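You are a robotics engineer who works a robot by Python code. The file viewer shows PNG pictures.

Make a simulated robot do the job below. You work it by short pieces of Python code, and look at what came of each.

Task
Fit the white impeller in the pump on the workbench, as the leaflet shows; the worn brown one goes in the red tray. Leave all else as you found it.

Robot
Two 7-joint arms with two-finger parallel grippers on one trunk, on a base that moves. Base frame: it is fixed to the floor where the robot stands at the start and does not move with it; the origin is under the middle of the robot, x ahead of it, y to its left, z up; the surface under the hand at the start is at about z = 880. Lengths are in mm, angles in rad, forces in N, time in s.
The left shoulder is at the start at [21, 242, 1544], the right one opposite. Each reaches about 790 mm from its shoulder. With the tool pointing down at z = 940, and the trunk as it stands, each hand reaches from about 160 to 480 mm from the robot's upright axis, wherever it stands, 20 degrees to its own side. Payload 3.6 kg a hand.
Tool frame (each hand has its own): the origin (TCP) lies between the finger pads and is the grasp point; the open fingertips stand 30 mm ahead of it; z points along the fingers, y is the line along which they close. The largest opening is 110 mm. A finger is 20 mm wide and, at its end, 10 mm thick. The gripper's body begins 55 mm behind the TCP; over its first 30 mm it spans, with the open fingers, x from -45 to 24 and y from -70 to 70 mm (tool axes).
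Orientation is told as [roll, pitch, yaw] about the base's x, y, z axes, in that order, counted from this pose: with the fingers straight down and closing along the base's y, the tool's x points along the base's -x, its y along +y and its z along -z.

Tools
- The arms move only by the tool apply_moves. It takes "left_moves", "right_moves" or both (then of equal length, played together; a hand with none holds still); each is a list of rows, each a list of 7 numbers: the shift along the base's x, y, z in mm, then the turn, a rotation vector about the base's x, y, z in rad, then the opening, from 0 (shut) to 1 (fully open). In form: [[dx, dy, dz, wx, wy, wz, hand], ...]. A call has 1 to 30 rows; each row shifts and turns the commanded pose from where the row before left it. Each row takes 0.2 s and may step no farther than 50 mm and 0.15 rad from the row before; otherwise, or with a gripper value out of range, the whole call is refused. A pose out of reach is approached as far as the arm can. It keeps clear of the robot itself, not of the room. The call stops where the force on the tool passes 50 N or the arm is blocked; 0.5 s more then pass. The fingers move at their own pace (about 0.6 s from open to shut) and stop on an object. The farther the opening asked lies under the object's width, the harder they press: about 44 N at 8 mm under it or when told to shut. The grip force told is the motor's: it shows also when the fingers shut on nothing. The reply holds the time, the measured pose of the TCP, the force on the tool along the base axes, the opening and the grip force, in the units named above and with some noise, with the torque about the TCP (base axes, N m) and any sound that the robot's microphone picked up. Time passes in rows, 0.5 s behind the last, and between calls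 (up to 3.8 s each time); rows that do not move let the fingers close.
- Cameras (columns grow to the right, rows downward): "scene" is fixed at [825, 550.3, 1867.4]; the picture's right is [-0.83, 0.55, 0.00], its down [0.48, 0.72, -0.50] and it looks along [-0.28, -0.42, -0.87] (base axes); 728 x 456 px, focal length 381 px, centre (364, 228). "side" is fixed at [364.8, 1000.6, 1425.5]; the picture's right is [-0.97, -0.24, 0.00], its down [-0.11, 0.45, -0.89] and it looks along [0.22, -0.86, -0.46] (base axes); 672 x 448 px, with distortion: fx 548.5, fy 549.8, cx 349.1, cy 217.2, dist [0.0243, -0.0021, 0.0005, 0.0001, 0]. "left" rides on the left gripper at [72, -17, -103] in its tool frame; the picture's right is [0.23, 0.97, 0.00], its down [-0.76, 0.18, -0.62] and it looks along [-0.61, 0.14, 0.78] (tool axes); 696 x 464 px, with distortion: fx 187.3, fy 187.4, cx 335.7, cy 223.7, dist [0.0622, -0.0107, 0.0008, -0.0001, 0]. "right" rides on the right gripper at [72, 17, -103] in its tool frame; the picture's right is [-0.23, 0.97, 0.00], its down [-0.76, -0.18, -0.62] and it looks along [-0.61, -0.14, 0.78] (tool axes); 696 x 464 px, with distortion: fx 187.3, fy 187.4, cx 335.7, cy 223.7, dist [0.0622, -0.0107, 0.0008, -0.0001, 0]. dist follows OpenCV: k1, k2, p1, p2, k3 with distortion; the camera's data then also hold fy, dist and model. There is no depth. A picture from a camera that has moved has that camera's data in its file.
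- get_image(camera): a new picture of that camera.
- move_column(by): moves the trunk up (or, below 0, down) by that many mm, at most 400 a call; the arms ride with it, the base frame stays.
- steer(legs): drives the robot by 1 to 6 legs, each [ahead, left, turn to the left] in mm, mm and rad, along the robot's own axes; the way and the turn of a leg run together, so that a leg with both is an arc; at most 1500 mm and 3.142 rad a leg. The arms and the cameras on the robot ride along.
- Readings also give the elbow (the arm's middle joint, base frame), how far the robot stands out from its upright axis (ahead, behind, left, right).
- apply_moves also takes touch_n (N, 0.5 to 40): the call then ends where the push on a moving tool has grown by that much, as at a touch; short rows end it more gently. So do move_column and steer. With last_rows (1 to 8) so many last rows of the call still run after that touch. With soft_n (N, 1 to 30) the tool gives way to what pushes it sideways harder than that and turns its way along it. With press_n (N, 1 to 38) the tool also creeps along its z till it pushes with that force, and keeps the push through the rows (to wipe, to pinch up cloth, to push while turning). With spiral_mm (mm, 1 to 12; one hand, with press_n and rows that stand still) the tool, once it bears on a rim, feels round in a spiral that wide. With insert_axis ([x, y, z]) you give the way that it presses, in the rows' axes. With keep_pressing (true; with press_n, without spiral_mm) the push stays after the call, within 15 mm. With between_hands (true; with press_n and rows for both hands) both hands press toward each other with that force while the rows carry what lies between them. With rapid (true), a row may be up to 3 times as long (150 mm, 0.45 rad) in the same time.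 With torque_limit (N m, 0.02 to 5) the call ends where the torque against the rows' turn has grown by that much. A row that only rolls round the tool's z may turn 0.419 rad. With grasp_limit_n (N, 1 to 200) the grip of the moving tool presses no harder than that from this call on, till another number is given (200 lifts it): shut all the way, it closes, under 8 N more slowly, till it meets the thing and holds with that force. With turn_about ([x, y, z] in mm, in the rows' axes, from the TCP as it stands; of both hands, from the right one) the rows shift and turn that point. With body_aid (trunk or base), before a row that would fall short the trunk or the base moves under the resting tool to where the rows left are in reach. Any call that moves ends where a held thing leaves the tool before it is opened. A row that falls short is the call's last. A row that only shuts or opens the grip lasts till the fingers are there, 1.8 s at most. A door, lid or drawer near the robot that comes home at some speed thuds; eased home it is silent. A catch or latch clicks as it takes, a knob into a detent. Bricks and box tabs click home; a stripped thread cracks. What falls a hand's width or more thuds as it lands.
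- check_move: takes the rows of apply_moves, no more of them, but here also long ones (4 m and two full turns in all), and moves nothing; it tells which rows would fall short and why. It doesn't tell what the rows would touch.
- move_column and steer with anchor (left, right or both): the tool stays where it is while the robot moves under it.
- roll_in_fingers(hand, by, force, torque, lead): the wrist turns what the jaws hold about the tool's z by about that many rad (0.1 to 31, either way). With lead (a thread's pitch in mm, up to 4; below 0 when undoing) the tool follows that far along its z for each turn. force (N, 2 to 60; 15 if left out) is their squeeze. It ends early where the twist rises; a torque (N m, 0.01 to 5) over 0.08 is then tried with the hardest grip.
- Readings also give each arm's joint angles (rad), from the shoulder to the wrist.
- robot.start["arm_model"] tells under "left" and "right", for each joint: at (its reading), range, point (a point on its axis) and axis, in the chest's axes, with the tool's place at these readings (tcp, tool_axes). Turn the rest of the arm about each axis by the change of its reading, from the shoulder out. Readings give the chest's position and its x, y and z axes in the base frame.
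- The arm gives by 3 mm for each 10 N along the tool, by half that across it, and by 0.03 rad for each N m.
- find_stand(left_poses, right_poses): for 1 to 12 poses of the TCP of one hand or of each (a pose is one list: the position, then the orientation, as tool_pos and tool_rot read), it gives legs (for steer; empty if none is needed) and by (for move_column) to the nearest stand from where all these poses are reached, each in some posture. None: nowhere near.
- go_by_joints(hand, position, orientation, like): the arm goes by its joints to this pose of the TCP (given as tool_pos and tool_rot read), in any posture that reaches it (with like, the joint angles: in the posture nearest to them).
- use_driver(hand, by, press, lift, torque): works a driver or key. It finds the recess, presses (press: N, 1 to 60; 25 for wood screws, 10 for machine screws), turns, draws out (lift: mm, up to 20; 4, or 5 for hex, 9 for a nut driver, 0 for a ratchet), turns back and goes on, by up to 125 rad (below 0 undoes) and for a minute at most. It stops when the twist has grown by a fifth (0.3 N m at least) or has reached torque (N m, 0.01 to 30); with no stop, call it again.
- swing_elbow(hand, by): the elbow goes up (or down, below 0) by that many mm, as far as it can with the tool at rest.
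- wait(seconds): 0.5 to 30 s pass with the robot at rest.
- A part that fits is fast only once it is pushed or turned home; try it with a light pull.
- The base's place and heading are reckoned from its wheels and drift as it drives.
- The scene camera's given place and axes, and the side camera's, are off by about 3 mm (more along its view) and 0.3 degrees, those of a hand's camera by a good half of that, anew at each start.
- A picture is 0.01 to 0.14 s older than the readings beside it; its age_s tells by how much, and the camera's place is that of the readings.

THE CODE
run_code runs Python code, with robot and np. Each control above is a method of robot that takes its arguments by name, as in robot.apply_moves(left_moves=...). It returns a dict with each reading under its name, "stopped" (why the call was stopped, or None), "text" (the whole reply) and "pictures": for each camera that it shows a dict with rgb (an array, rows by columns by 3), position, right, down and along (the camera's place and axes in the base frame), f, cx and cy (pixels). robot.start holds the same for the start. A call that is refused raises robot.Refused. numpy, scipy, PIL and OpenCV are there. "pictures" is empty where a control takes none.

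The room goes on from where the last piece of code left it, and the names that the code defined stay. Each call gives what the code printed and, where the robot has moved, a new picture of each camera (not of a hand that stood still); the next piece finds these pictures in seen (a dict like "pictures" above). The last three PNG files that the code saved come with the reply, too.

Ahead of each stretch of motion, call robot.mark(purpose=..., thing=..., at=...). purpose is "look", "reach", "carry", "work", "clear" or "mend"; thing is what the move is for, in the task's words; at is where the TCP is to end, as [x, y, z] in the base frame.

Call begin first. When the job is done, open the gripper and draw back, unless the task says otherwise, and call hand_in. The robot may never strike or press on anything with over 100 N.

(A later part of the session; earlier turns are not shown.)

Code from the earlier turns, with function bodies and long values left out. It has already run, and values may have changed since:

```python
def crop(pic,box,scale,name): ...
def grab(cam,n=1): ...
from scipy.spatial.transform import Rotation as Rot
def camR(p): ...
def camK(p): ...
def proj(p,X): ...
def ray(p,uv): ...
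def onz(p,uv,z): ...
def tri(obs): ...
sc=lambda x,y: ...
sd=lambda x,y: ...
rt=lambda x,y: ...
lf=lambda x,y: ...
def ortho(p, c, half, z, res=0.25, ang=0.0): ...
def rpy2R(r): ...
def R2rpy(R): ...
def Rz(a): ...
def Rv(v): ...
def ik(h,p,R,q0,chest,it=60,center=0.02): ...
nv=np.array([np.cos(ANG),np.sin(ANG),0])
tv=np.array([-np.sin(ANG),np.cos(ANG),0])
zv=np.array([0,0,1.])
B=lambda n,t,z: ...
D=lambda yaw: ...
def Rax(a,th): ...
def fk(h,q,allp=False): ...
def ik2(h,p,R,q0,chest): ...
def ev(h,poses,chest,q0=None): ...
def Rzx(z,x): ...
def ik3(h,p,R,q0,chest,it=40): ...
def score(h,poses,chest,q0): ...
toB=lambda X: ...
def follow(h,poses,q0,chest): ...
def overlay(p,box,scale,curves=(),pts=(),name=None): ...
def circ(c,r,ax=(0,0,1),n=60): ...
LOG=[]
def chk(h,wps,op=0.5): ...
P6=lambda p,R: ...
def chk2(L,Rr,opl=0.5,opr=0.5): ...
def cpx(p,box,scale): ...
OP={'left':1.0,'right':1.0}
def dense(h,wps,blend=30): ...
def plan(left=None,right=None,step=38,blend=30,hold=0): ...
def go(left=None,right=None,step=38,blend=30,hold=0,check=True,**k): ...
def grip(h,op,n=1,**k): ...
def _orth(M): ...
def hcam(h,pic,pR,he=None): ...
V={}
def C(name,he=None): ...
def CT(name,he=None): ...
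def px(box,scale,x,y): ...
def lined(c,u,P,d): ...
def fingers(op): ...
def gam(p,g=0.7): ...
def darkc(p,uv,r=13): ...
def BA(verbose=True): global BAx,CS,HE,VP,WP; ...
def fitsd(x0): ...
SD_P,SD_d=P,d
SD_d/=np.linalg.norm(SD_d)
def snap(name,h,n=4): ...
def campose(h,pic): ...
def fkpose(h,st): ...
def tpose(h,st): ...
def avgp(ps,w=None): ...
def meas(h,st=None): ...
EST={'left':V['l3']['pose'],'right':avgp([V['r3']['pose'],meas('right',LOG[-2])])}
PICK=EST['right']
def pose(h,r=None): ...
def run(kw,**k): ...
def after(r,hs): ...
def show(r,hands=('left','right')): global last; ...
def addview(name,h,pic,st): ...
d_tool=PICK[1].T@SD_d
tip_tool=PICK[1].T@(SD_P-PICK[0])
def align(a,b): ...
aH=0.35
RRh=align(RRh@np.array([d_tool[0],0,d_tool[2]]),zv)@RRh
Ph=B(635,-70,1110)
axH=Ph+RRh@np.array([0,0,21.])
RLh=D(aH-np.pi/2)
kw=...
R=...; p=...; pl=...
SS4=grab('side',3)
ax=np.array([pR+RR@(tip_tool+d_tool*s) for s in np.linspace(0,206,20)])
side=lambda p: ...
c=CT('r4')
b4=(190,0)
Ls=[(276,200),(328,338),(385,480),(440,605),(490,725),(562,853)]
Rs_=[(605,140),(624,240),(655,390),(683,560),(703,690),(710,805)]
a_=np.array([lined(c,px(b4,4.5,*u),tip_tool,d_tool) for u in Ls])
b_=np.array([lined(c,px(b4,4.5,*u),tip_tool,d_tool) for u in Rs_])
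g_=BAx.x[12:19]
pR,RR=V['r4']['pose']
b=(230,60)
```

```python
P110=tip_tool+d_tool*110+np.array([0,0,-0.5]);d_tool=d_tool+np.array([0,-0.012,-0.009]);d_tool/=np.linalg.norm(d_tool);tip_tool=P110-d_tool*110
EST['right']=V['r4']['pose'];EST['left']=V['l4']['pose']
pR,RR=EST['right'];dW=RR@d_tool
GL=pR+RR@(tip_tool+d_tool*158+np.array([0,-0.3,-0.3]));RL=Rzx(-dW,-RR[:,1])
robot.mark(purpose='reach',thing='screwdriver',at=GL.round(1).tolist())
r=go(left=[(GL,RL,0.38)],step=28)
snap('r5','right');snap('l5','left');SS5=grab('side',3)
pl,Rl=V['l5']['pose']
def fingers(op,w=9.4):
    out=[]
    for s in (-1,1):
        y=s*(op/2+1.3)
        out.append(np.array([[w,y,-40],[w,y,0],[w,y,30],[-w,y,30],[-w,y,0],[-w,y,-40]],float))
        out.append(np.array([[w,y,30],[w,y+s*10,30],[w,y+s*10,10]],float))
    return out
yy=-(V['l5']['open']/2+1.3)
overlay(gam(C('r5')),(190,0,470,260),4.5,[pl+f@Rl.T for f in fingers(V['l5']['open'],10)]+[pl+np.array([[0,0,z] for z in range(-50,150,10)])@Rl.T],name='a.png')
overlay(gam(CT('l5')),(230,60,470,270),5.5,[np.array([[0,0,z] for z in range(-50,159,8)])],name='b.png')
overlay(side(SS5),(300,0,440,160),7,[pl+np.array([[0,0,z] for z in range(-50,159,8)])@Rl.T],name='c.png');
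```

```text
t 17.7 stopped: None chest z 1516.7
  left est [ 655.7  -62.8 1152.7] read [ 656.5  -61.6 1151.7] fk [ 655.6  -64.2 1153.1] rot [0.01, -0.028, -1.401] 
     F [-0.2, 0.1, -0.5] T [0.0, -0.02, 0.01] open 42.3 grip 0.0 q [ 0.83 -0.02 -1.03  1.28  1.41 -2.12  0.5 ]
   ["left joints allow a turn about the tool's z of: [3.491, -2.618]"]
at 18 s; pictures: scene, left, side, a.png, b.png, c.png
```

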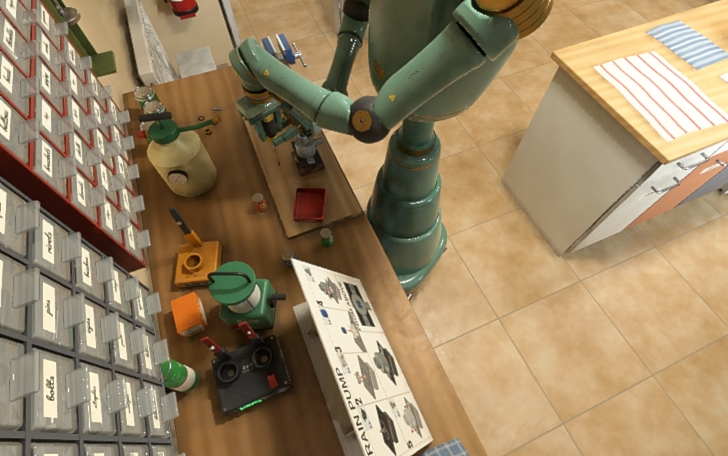

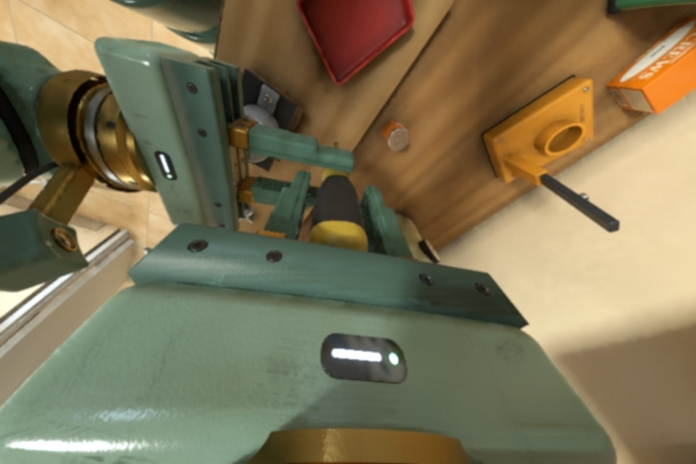

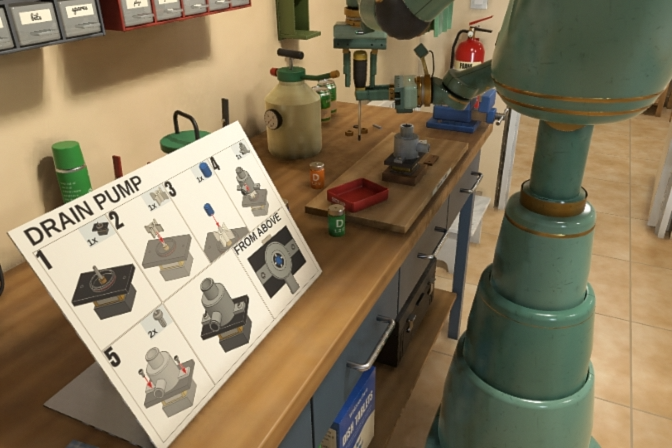

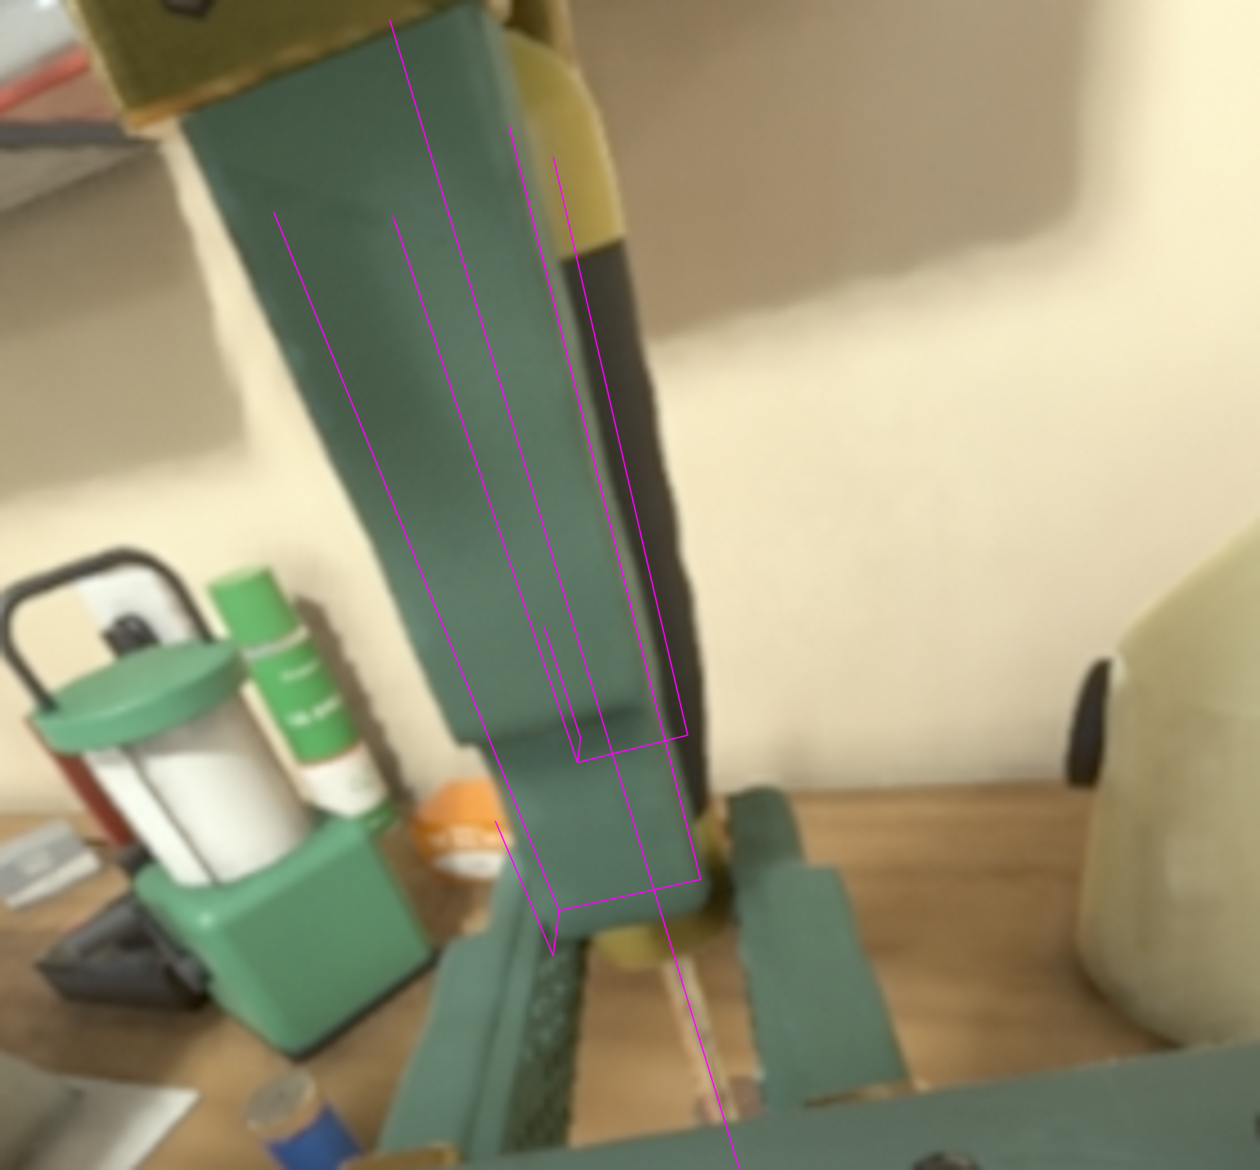

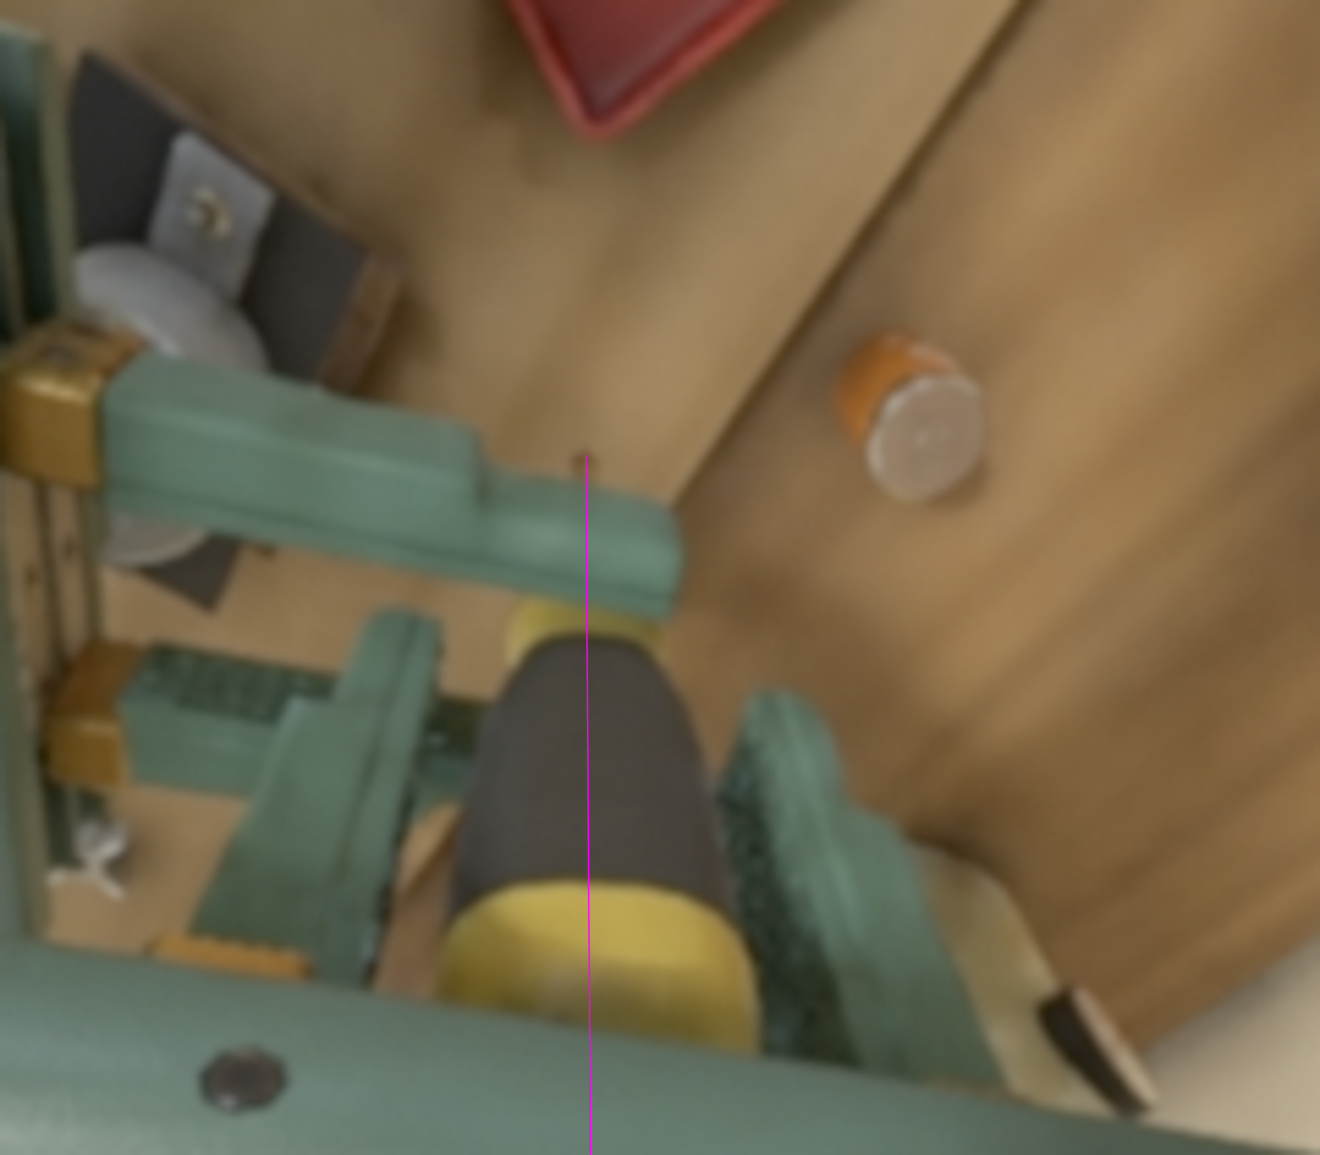

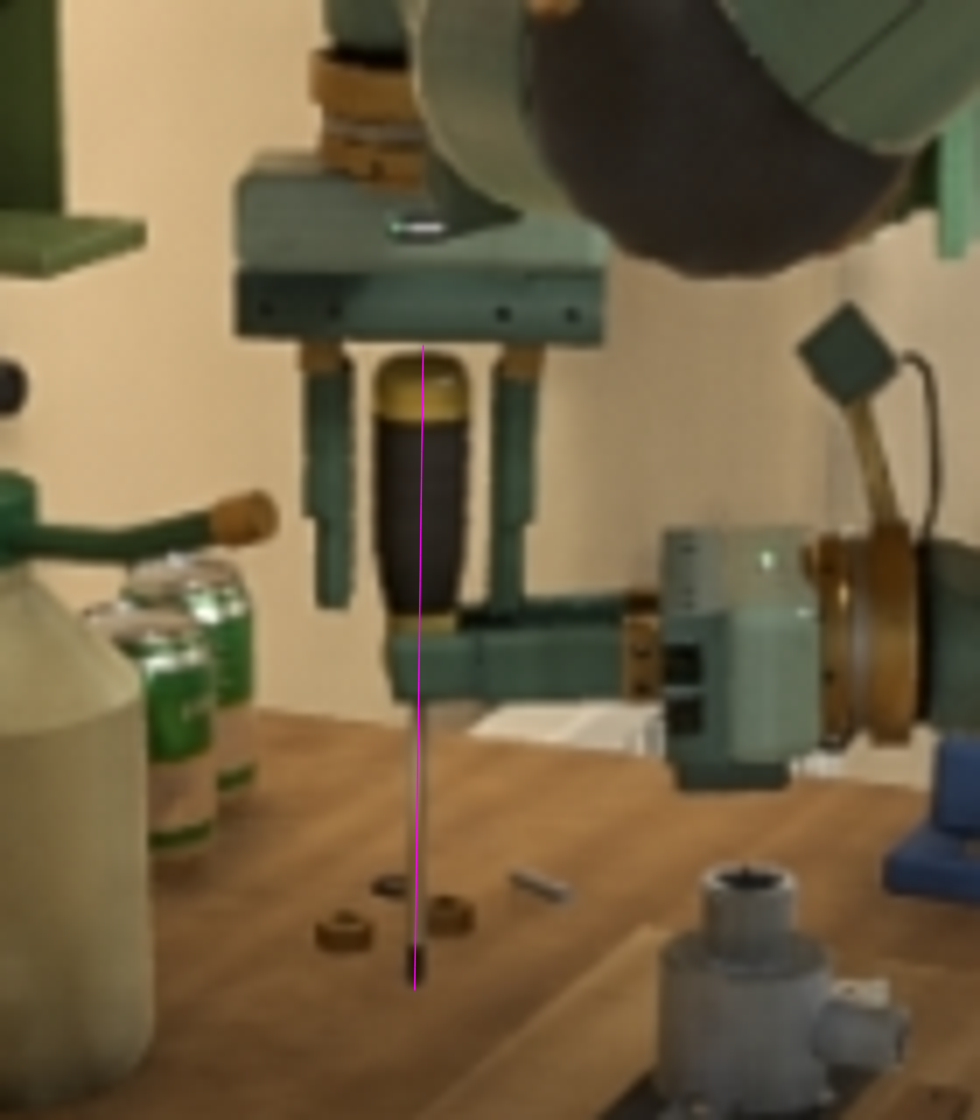

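```python
HAND_L=V['l5']['pose'];HAND_R=V['r5']['pose']
r=grip('left',0.0)
assert r['left_grip_force']>30 and r['left_opening']>20
RW=(B(520,-350,1035),D(0.4))
robot.mark(purpose='clear',thing='screwdriver',at=RW[0].round(1).tolist())
r=grip('right',0.42)
pR,RR=EST['right']
r=go(right=[(pR-RR[:,2]*50+zv*5,RR),(B(545,-220,1105),Rv(0.45*Rot.from_matrix(RW[1]@RR.T).as_rotvec())@RR),RW],blend=25)
snap('r6','right');snap('l6','left');SS6=grab('side',3);pl,Rl=V['l6']['pose']
axl=np.array([[0,0,z] for z in np.linspace(-50,158,15)])
overlay(gam(C('r6')),(396,0,696,300),4.5,[pl+axl@Rl.T],name='a.png')
overlay(gam(CT('l6')),(290,120,390,260),9,[axl[:-1]],name='b.png');print(proj(CT('l6'),[0,0,158]))
overlay(side(SS6),(300,0,440,160),7,[pl+axl@Rl.T],name='c.png');
```

```text
t 18.3 stopped: None chest z 1516.7
  left est [ 655.9  -62.7 1152.6] read [ 657.   -61.2 1151.6] fk [ 655.9  -63.1 1152.5] rot [0.01, -0.028, -1.401] 
     F [-0.2, -0.3, 1.5] T [-0.02, 0.04, -0.01] open 28.7 grip 44.7 q [ 0.83 -0.02 -1.03  1.28  1.41 -2.12  0.5 ]
   ["left joints allow a turn about the tool's z of: [3.491, -2.618]"]
t 18.9 stopped: None chest z 1516.7
  right est [ 636.6  -70.9 1108.8] read [ 636.7  -69.6 1109.1] fk [ 635.9  -71.4 1110. ] rot [0.098, 1.52, -2.87] 
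     F [-0.3, 0.3, -0.9] T [0.02, 0.03, 0.0] open 46.1 grip 0.0 q [ 0.09  0.29 -0.96  1.52  1.38  0.68  1.73]
   ["right joints allow a turn about the tool's z of: [1.222, -3.84]"]
t 24.8 stopped: None chest z 1516.9
  right est [ 519.8 -350.  1035.4] read [ 520.5 -349.4 1035.6] fk [ 519.  -350.6 1035.5] rot [0.002, 0.005, 0.219] 
     F [-0.4, 0.3, -0.3] T [0.01, -0.03, 0.04] open 46.1 grip 0.0 q [-0.1  -0.02  0.24  1.85  2.38  2.18  1.74]
   ["right joints allow a turn about the tool's z of: [0.175, -5.236]"]
[[336.015 142.243]]
at 25 s; pictures: scene, right, left, side, a.png, b.png, c.png
```

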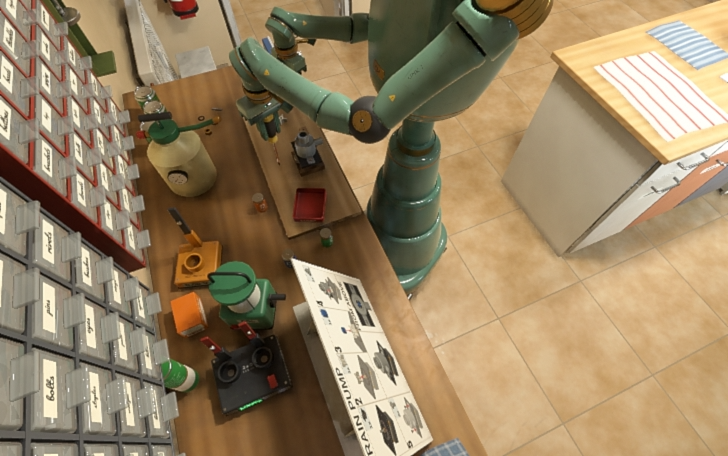

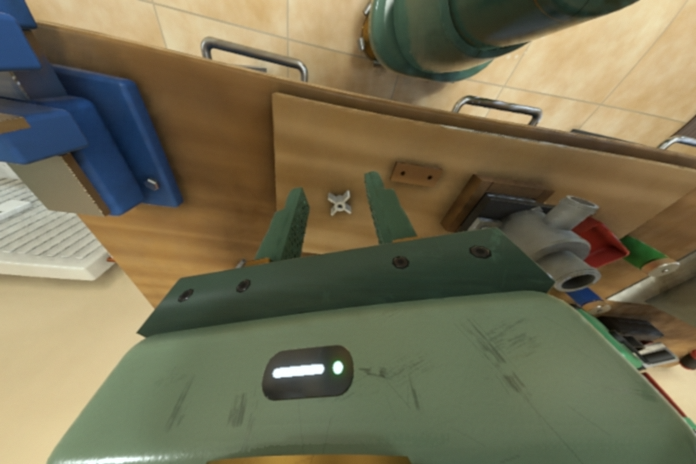

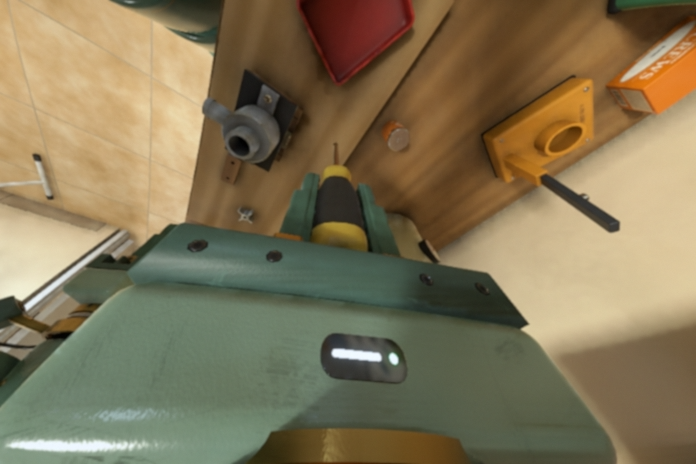

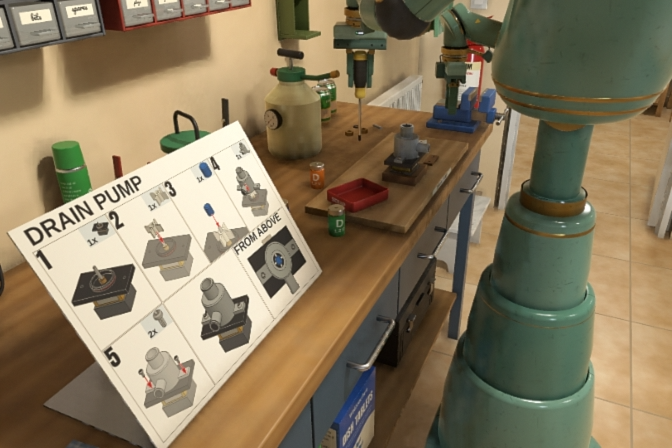

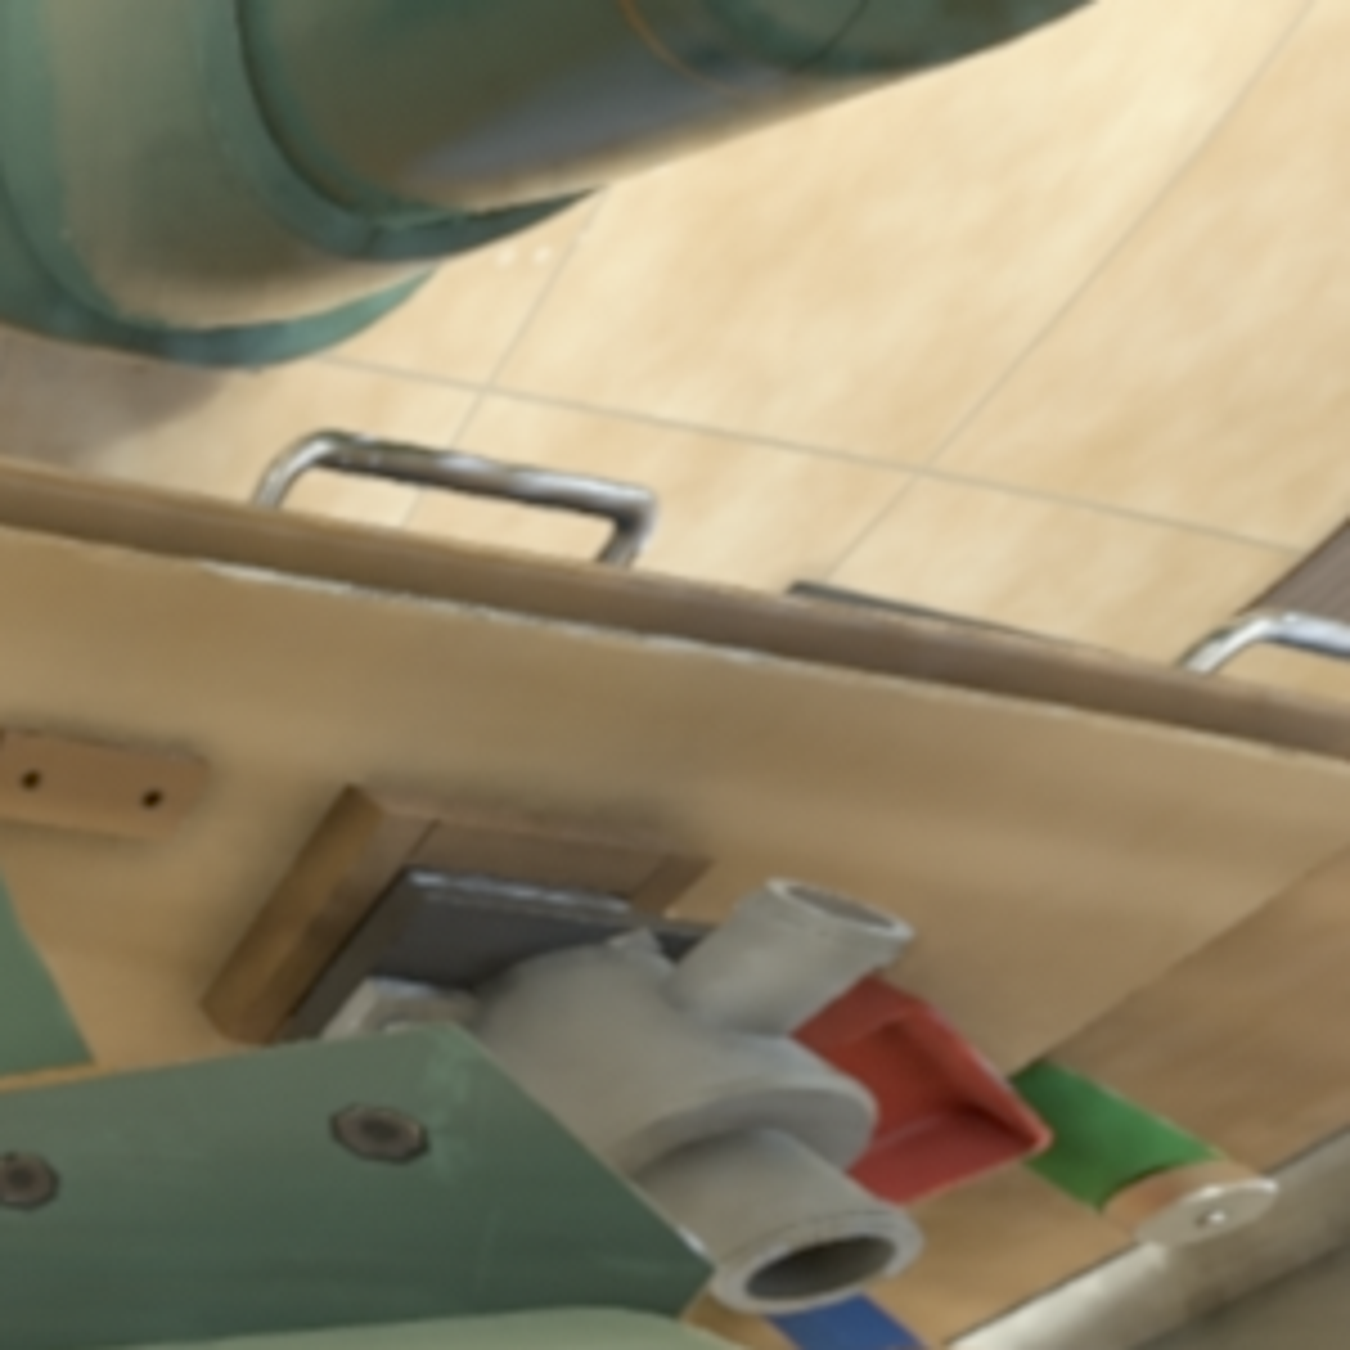

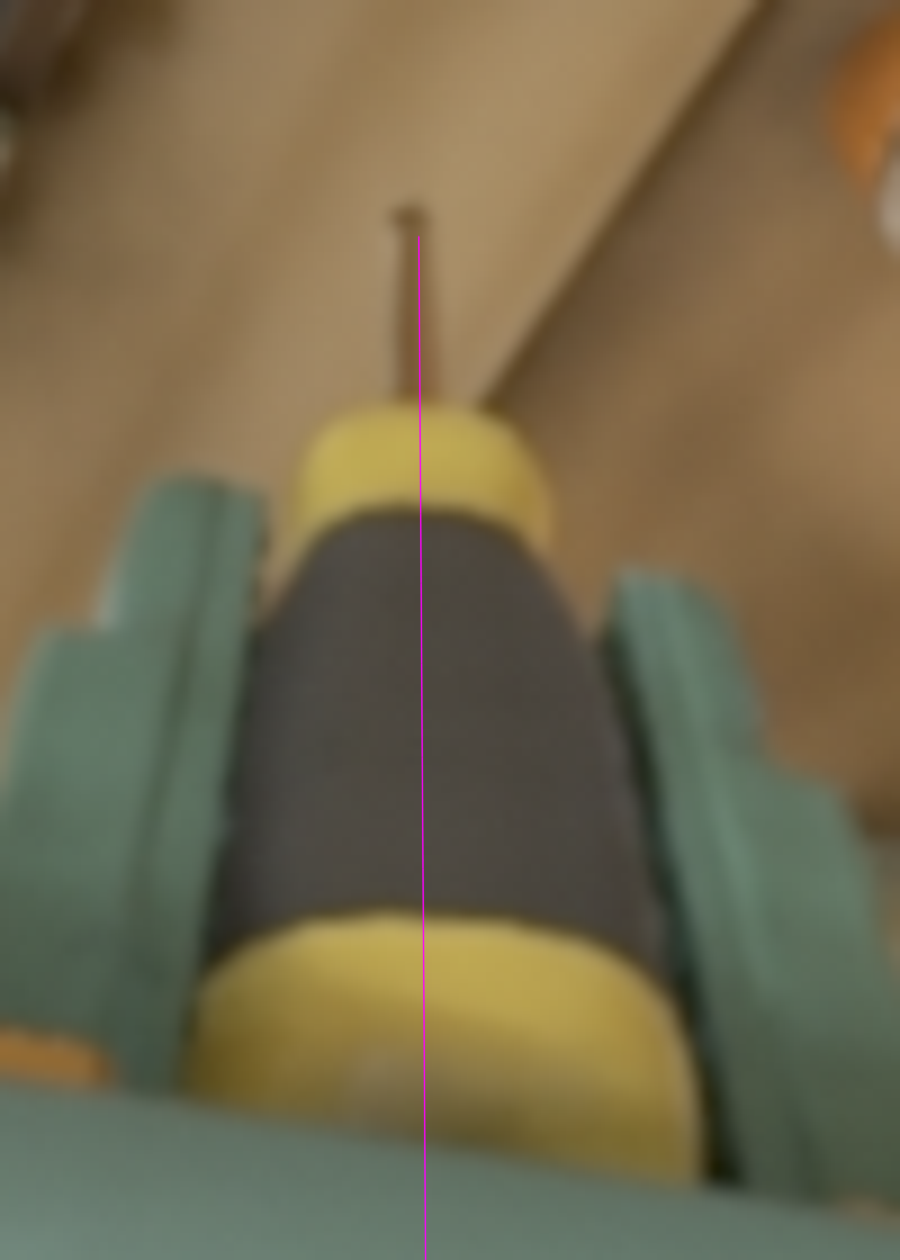

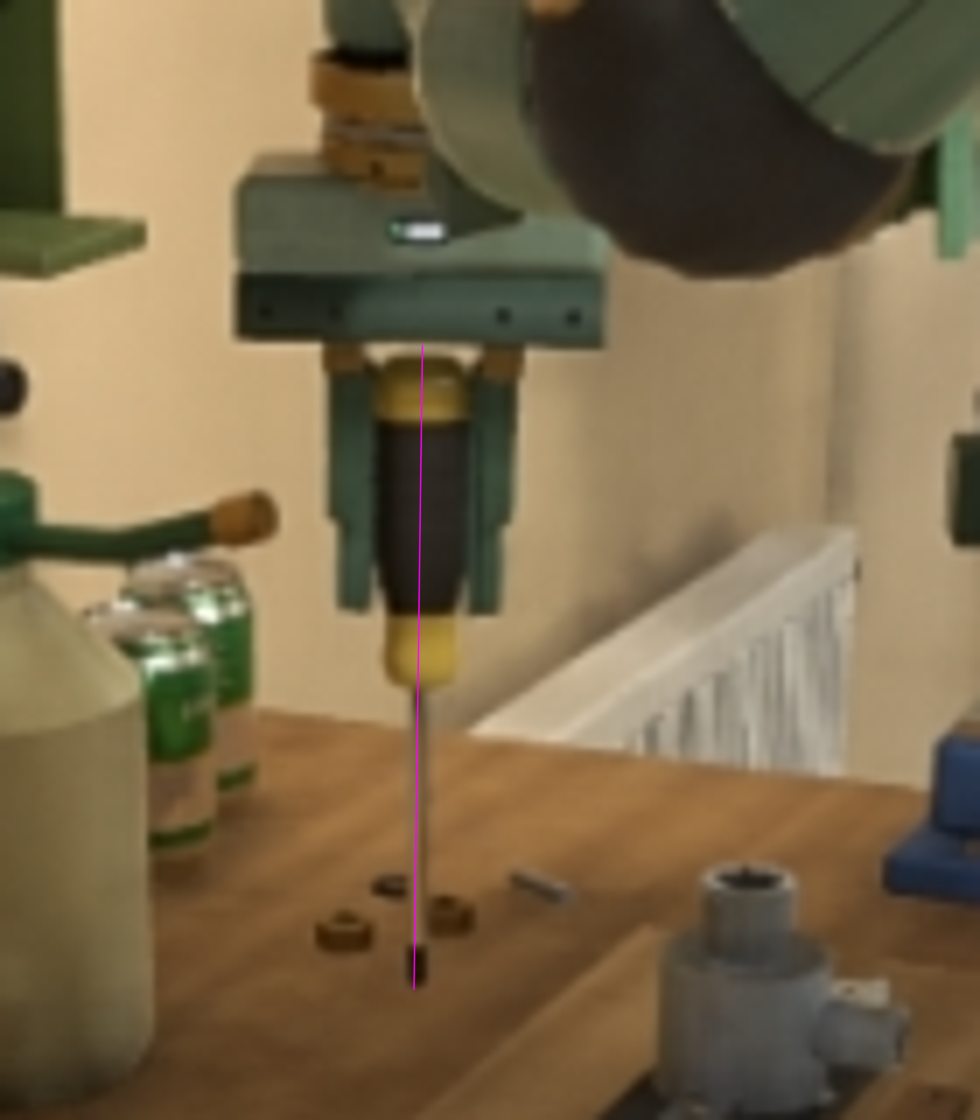

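```python
TIP=np.array([0,-0.4,157.5])
SL=B(562.1,-78.6,966.2);SR=B(562.2,-166.6,966.5)
RLd=D(-1.0)
tgt=SL+zv*7.5-RLd@TIP
robot.mark(purpose='reach',thing='left screw of the pump',at=tgt.round(1).tolist())
r=go(left=[(tgt+B(12,4,22),RLd),(tgt,RLd)],step=25,blend=15)
snap('l7','left');SS7=grab('side',4);pl,Rl=V['l7']['pose']
overlay(gam(C('l7')),(296,110,376,190),13,[circ(SL-zv*2,4)],[pl+Rl@TIP],name='a.png')
crop(gam(C('l7')),(296,110,376,190),13,'b.png')
overlay(gam(side(SS7)),(370,110,440,180),14,[circ(SL-zv*2,4),np.array([SL,SL+zv*100])],[pl+Rl@TIP],name='c.png');
```

```text
t 26.7 stopped: None chest z 1516.9
  left est [ 561.2  -78.8 1131.6] read [ 560.   -78.3 1132.1] fk [ 560.   -79.9 1131.9] rot [-0.001, 0.0, -1.176] 
     F [-0.5, 1.0, -0.4] T [-0.01, -0.01, 0.0] open 28.7 grip 43.6 q [ 0.66  0.02 -1.14  1.56  1.44 -2.27  1.03]
   ["left joints allow a turn about the tool's z of: [4.014, -2.094]"]
at 27 s; pictures: scene, left, side, a.png, b.png, c.png
```

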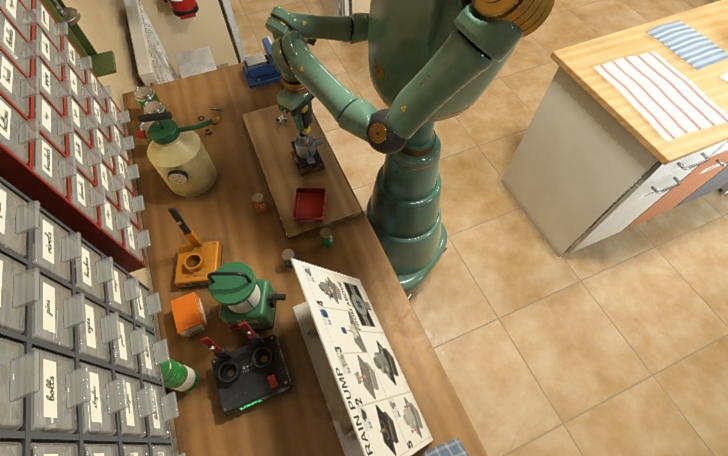

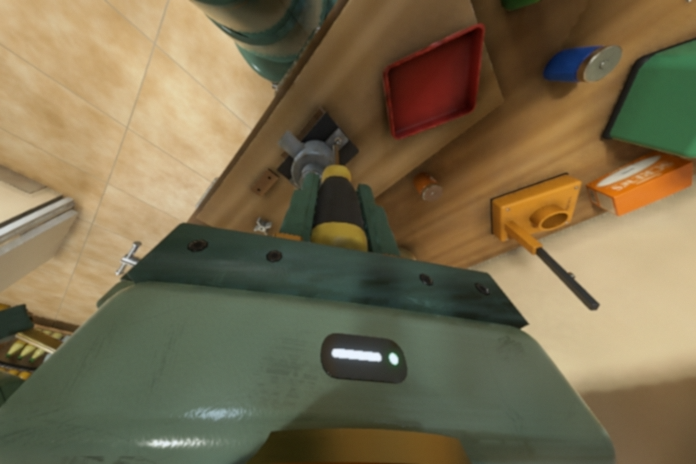

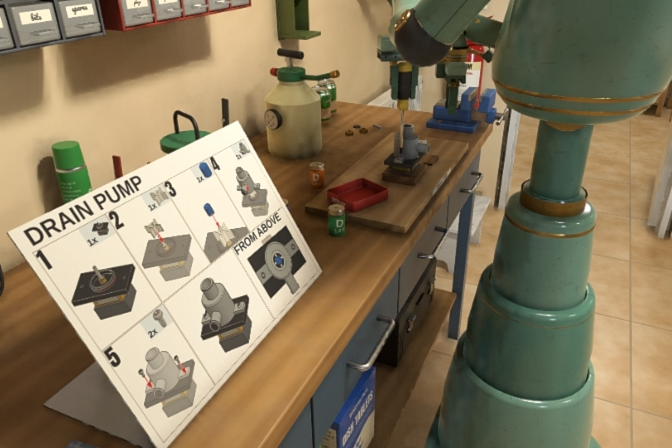

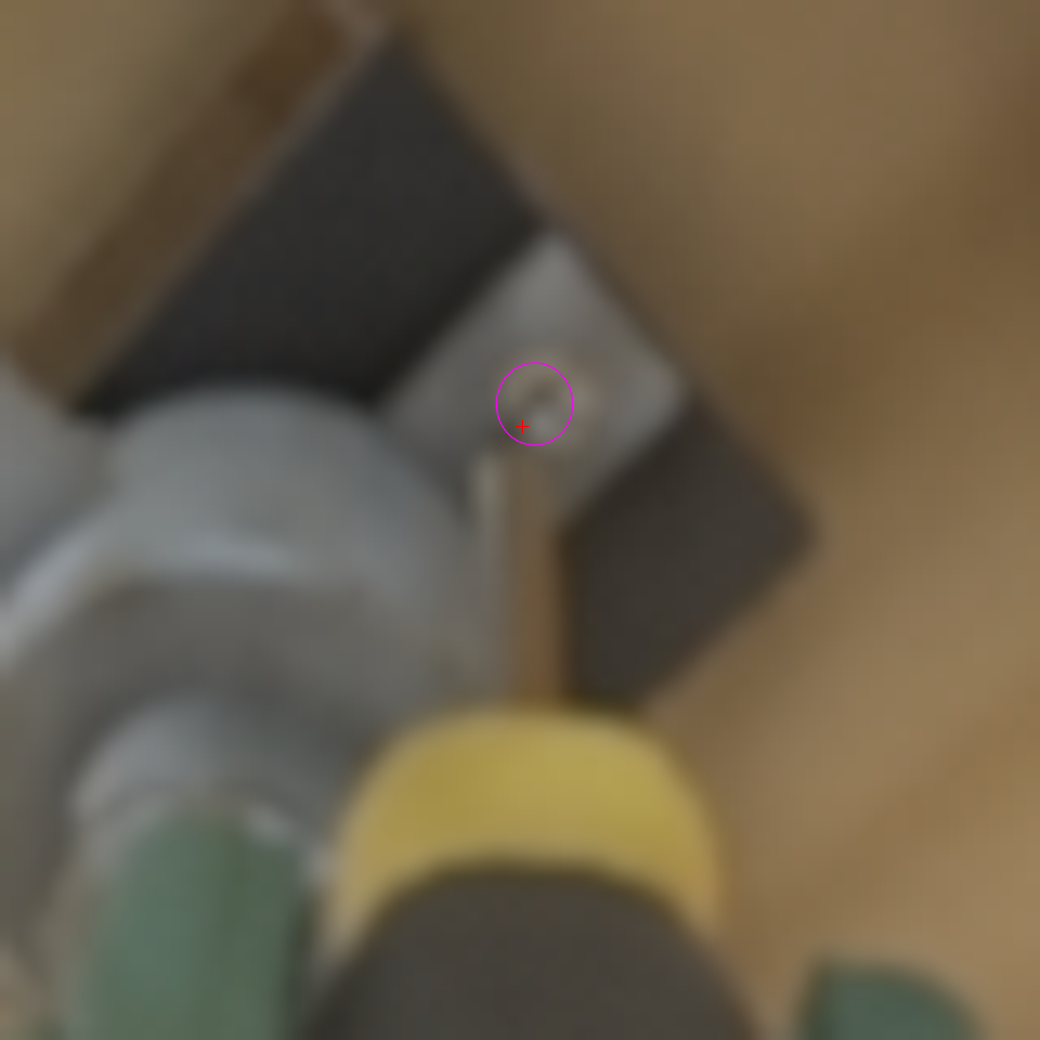

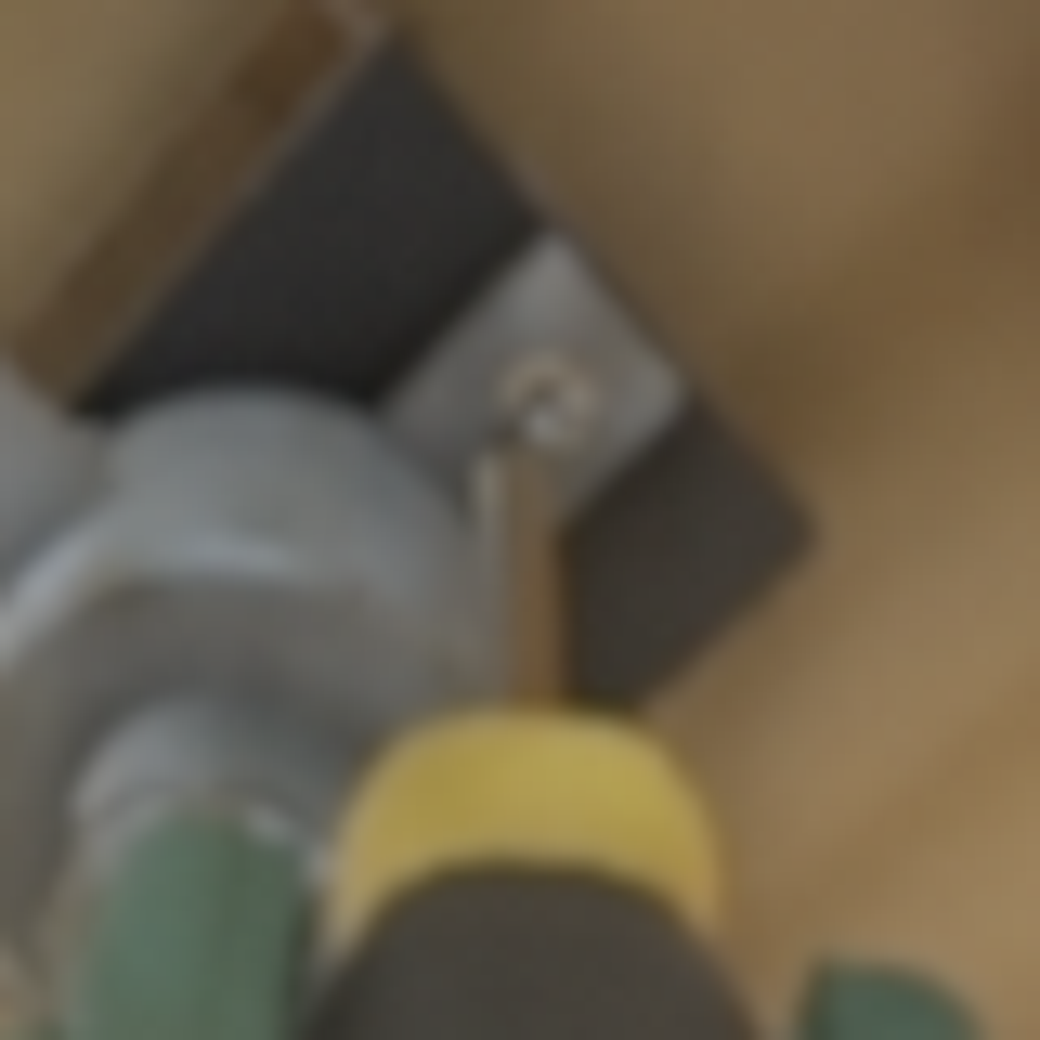

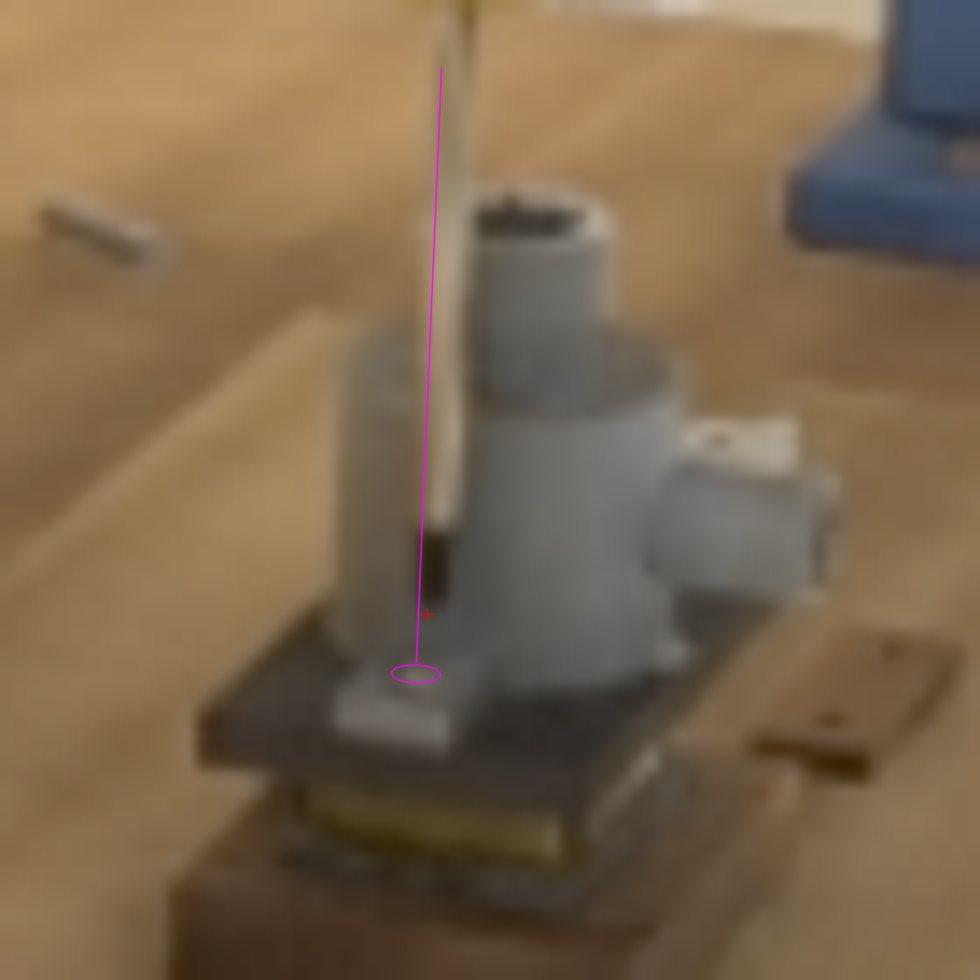

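```python
X=onz(C('l7'),px((296,110),13,546,398),964.5);tipw=pl+Rl@TIP;e=X-tipw;print(toB(X),toB(e))
def rel(h,d,w=(0,0,0),op=None,n=1,hold=0,**k):
    op=OP[h] if op is None else op
    return run({h+'_moves':[[float(x) for x in [*(np.array(d)/n),*(np.array(w)/n),op]]]*n+[[0,0,0,0,0,0,op]]*hold},**k)
assert np.linalg.norm(e[:2])<4
r=rel('left',[e[0],e[1],-3])
DRV_L=EST['left']
robot.mark(purpose='work',thing='left screw of the pump',at=(EST['left'][0]-zv*3).round(1).tolist())
r=after(robot.use_driver(hand='left',by=-25,press=10,lift=4),['left'])
snap('l8','left');SS8=grab('side',4);pl,Rl=V['l8']['pose']
crop(gam(C('l8')),(296,110,376,190),13,'b.png')
overlay(gam(side(SS8)),(370,110,440,180),14,[circ(SL-zv*2,4)],[pl+Rl@TIP],name='c.png');
```

```text
[562.492 -77.251 964.5  ] [  1.814   1.685 -10.165]
t 27.3 stopped: None chest z 1516.9
  left est [ 563.   -77.2 1128.6] read [ 564.1  -77.  1128.7] fk [ 561.9  -77.8 1128.4] rot [-0.001, 0.0, -1.176] 
     F [0.1, -0.2, 0.1] T [-0.03, 0.0, -0.03] open 28.7 grip 44.1 q [ 0.66  0.02 -1.14  1.55  1.43 -2.26  1.01]
   ["left joints allow a turn about the tool's z of: [4.014, -2.094]"]
t 82.5 stopped: None chest z 1518.2
  left est [ 561.4  -77.  1125.4] read [ 561.5  -76.9 1124.5] fk [ 561.2  -77.  1126.3] rot [0.0, -0.003, 0.297] 
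     F [0.2, 0.5, -0.6] T [0.03, 0.03, 0.0] open 28.7 grip 44.3 q [ 0.66  0.02 -1.15  1.55  1.42 -2.24  2.48]
   ['turned: -2.985']
at 83 s; pictures: scene, left, side, b.png, c.png
```

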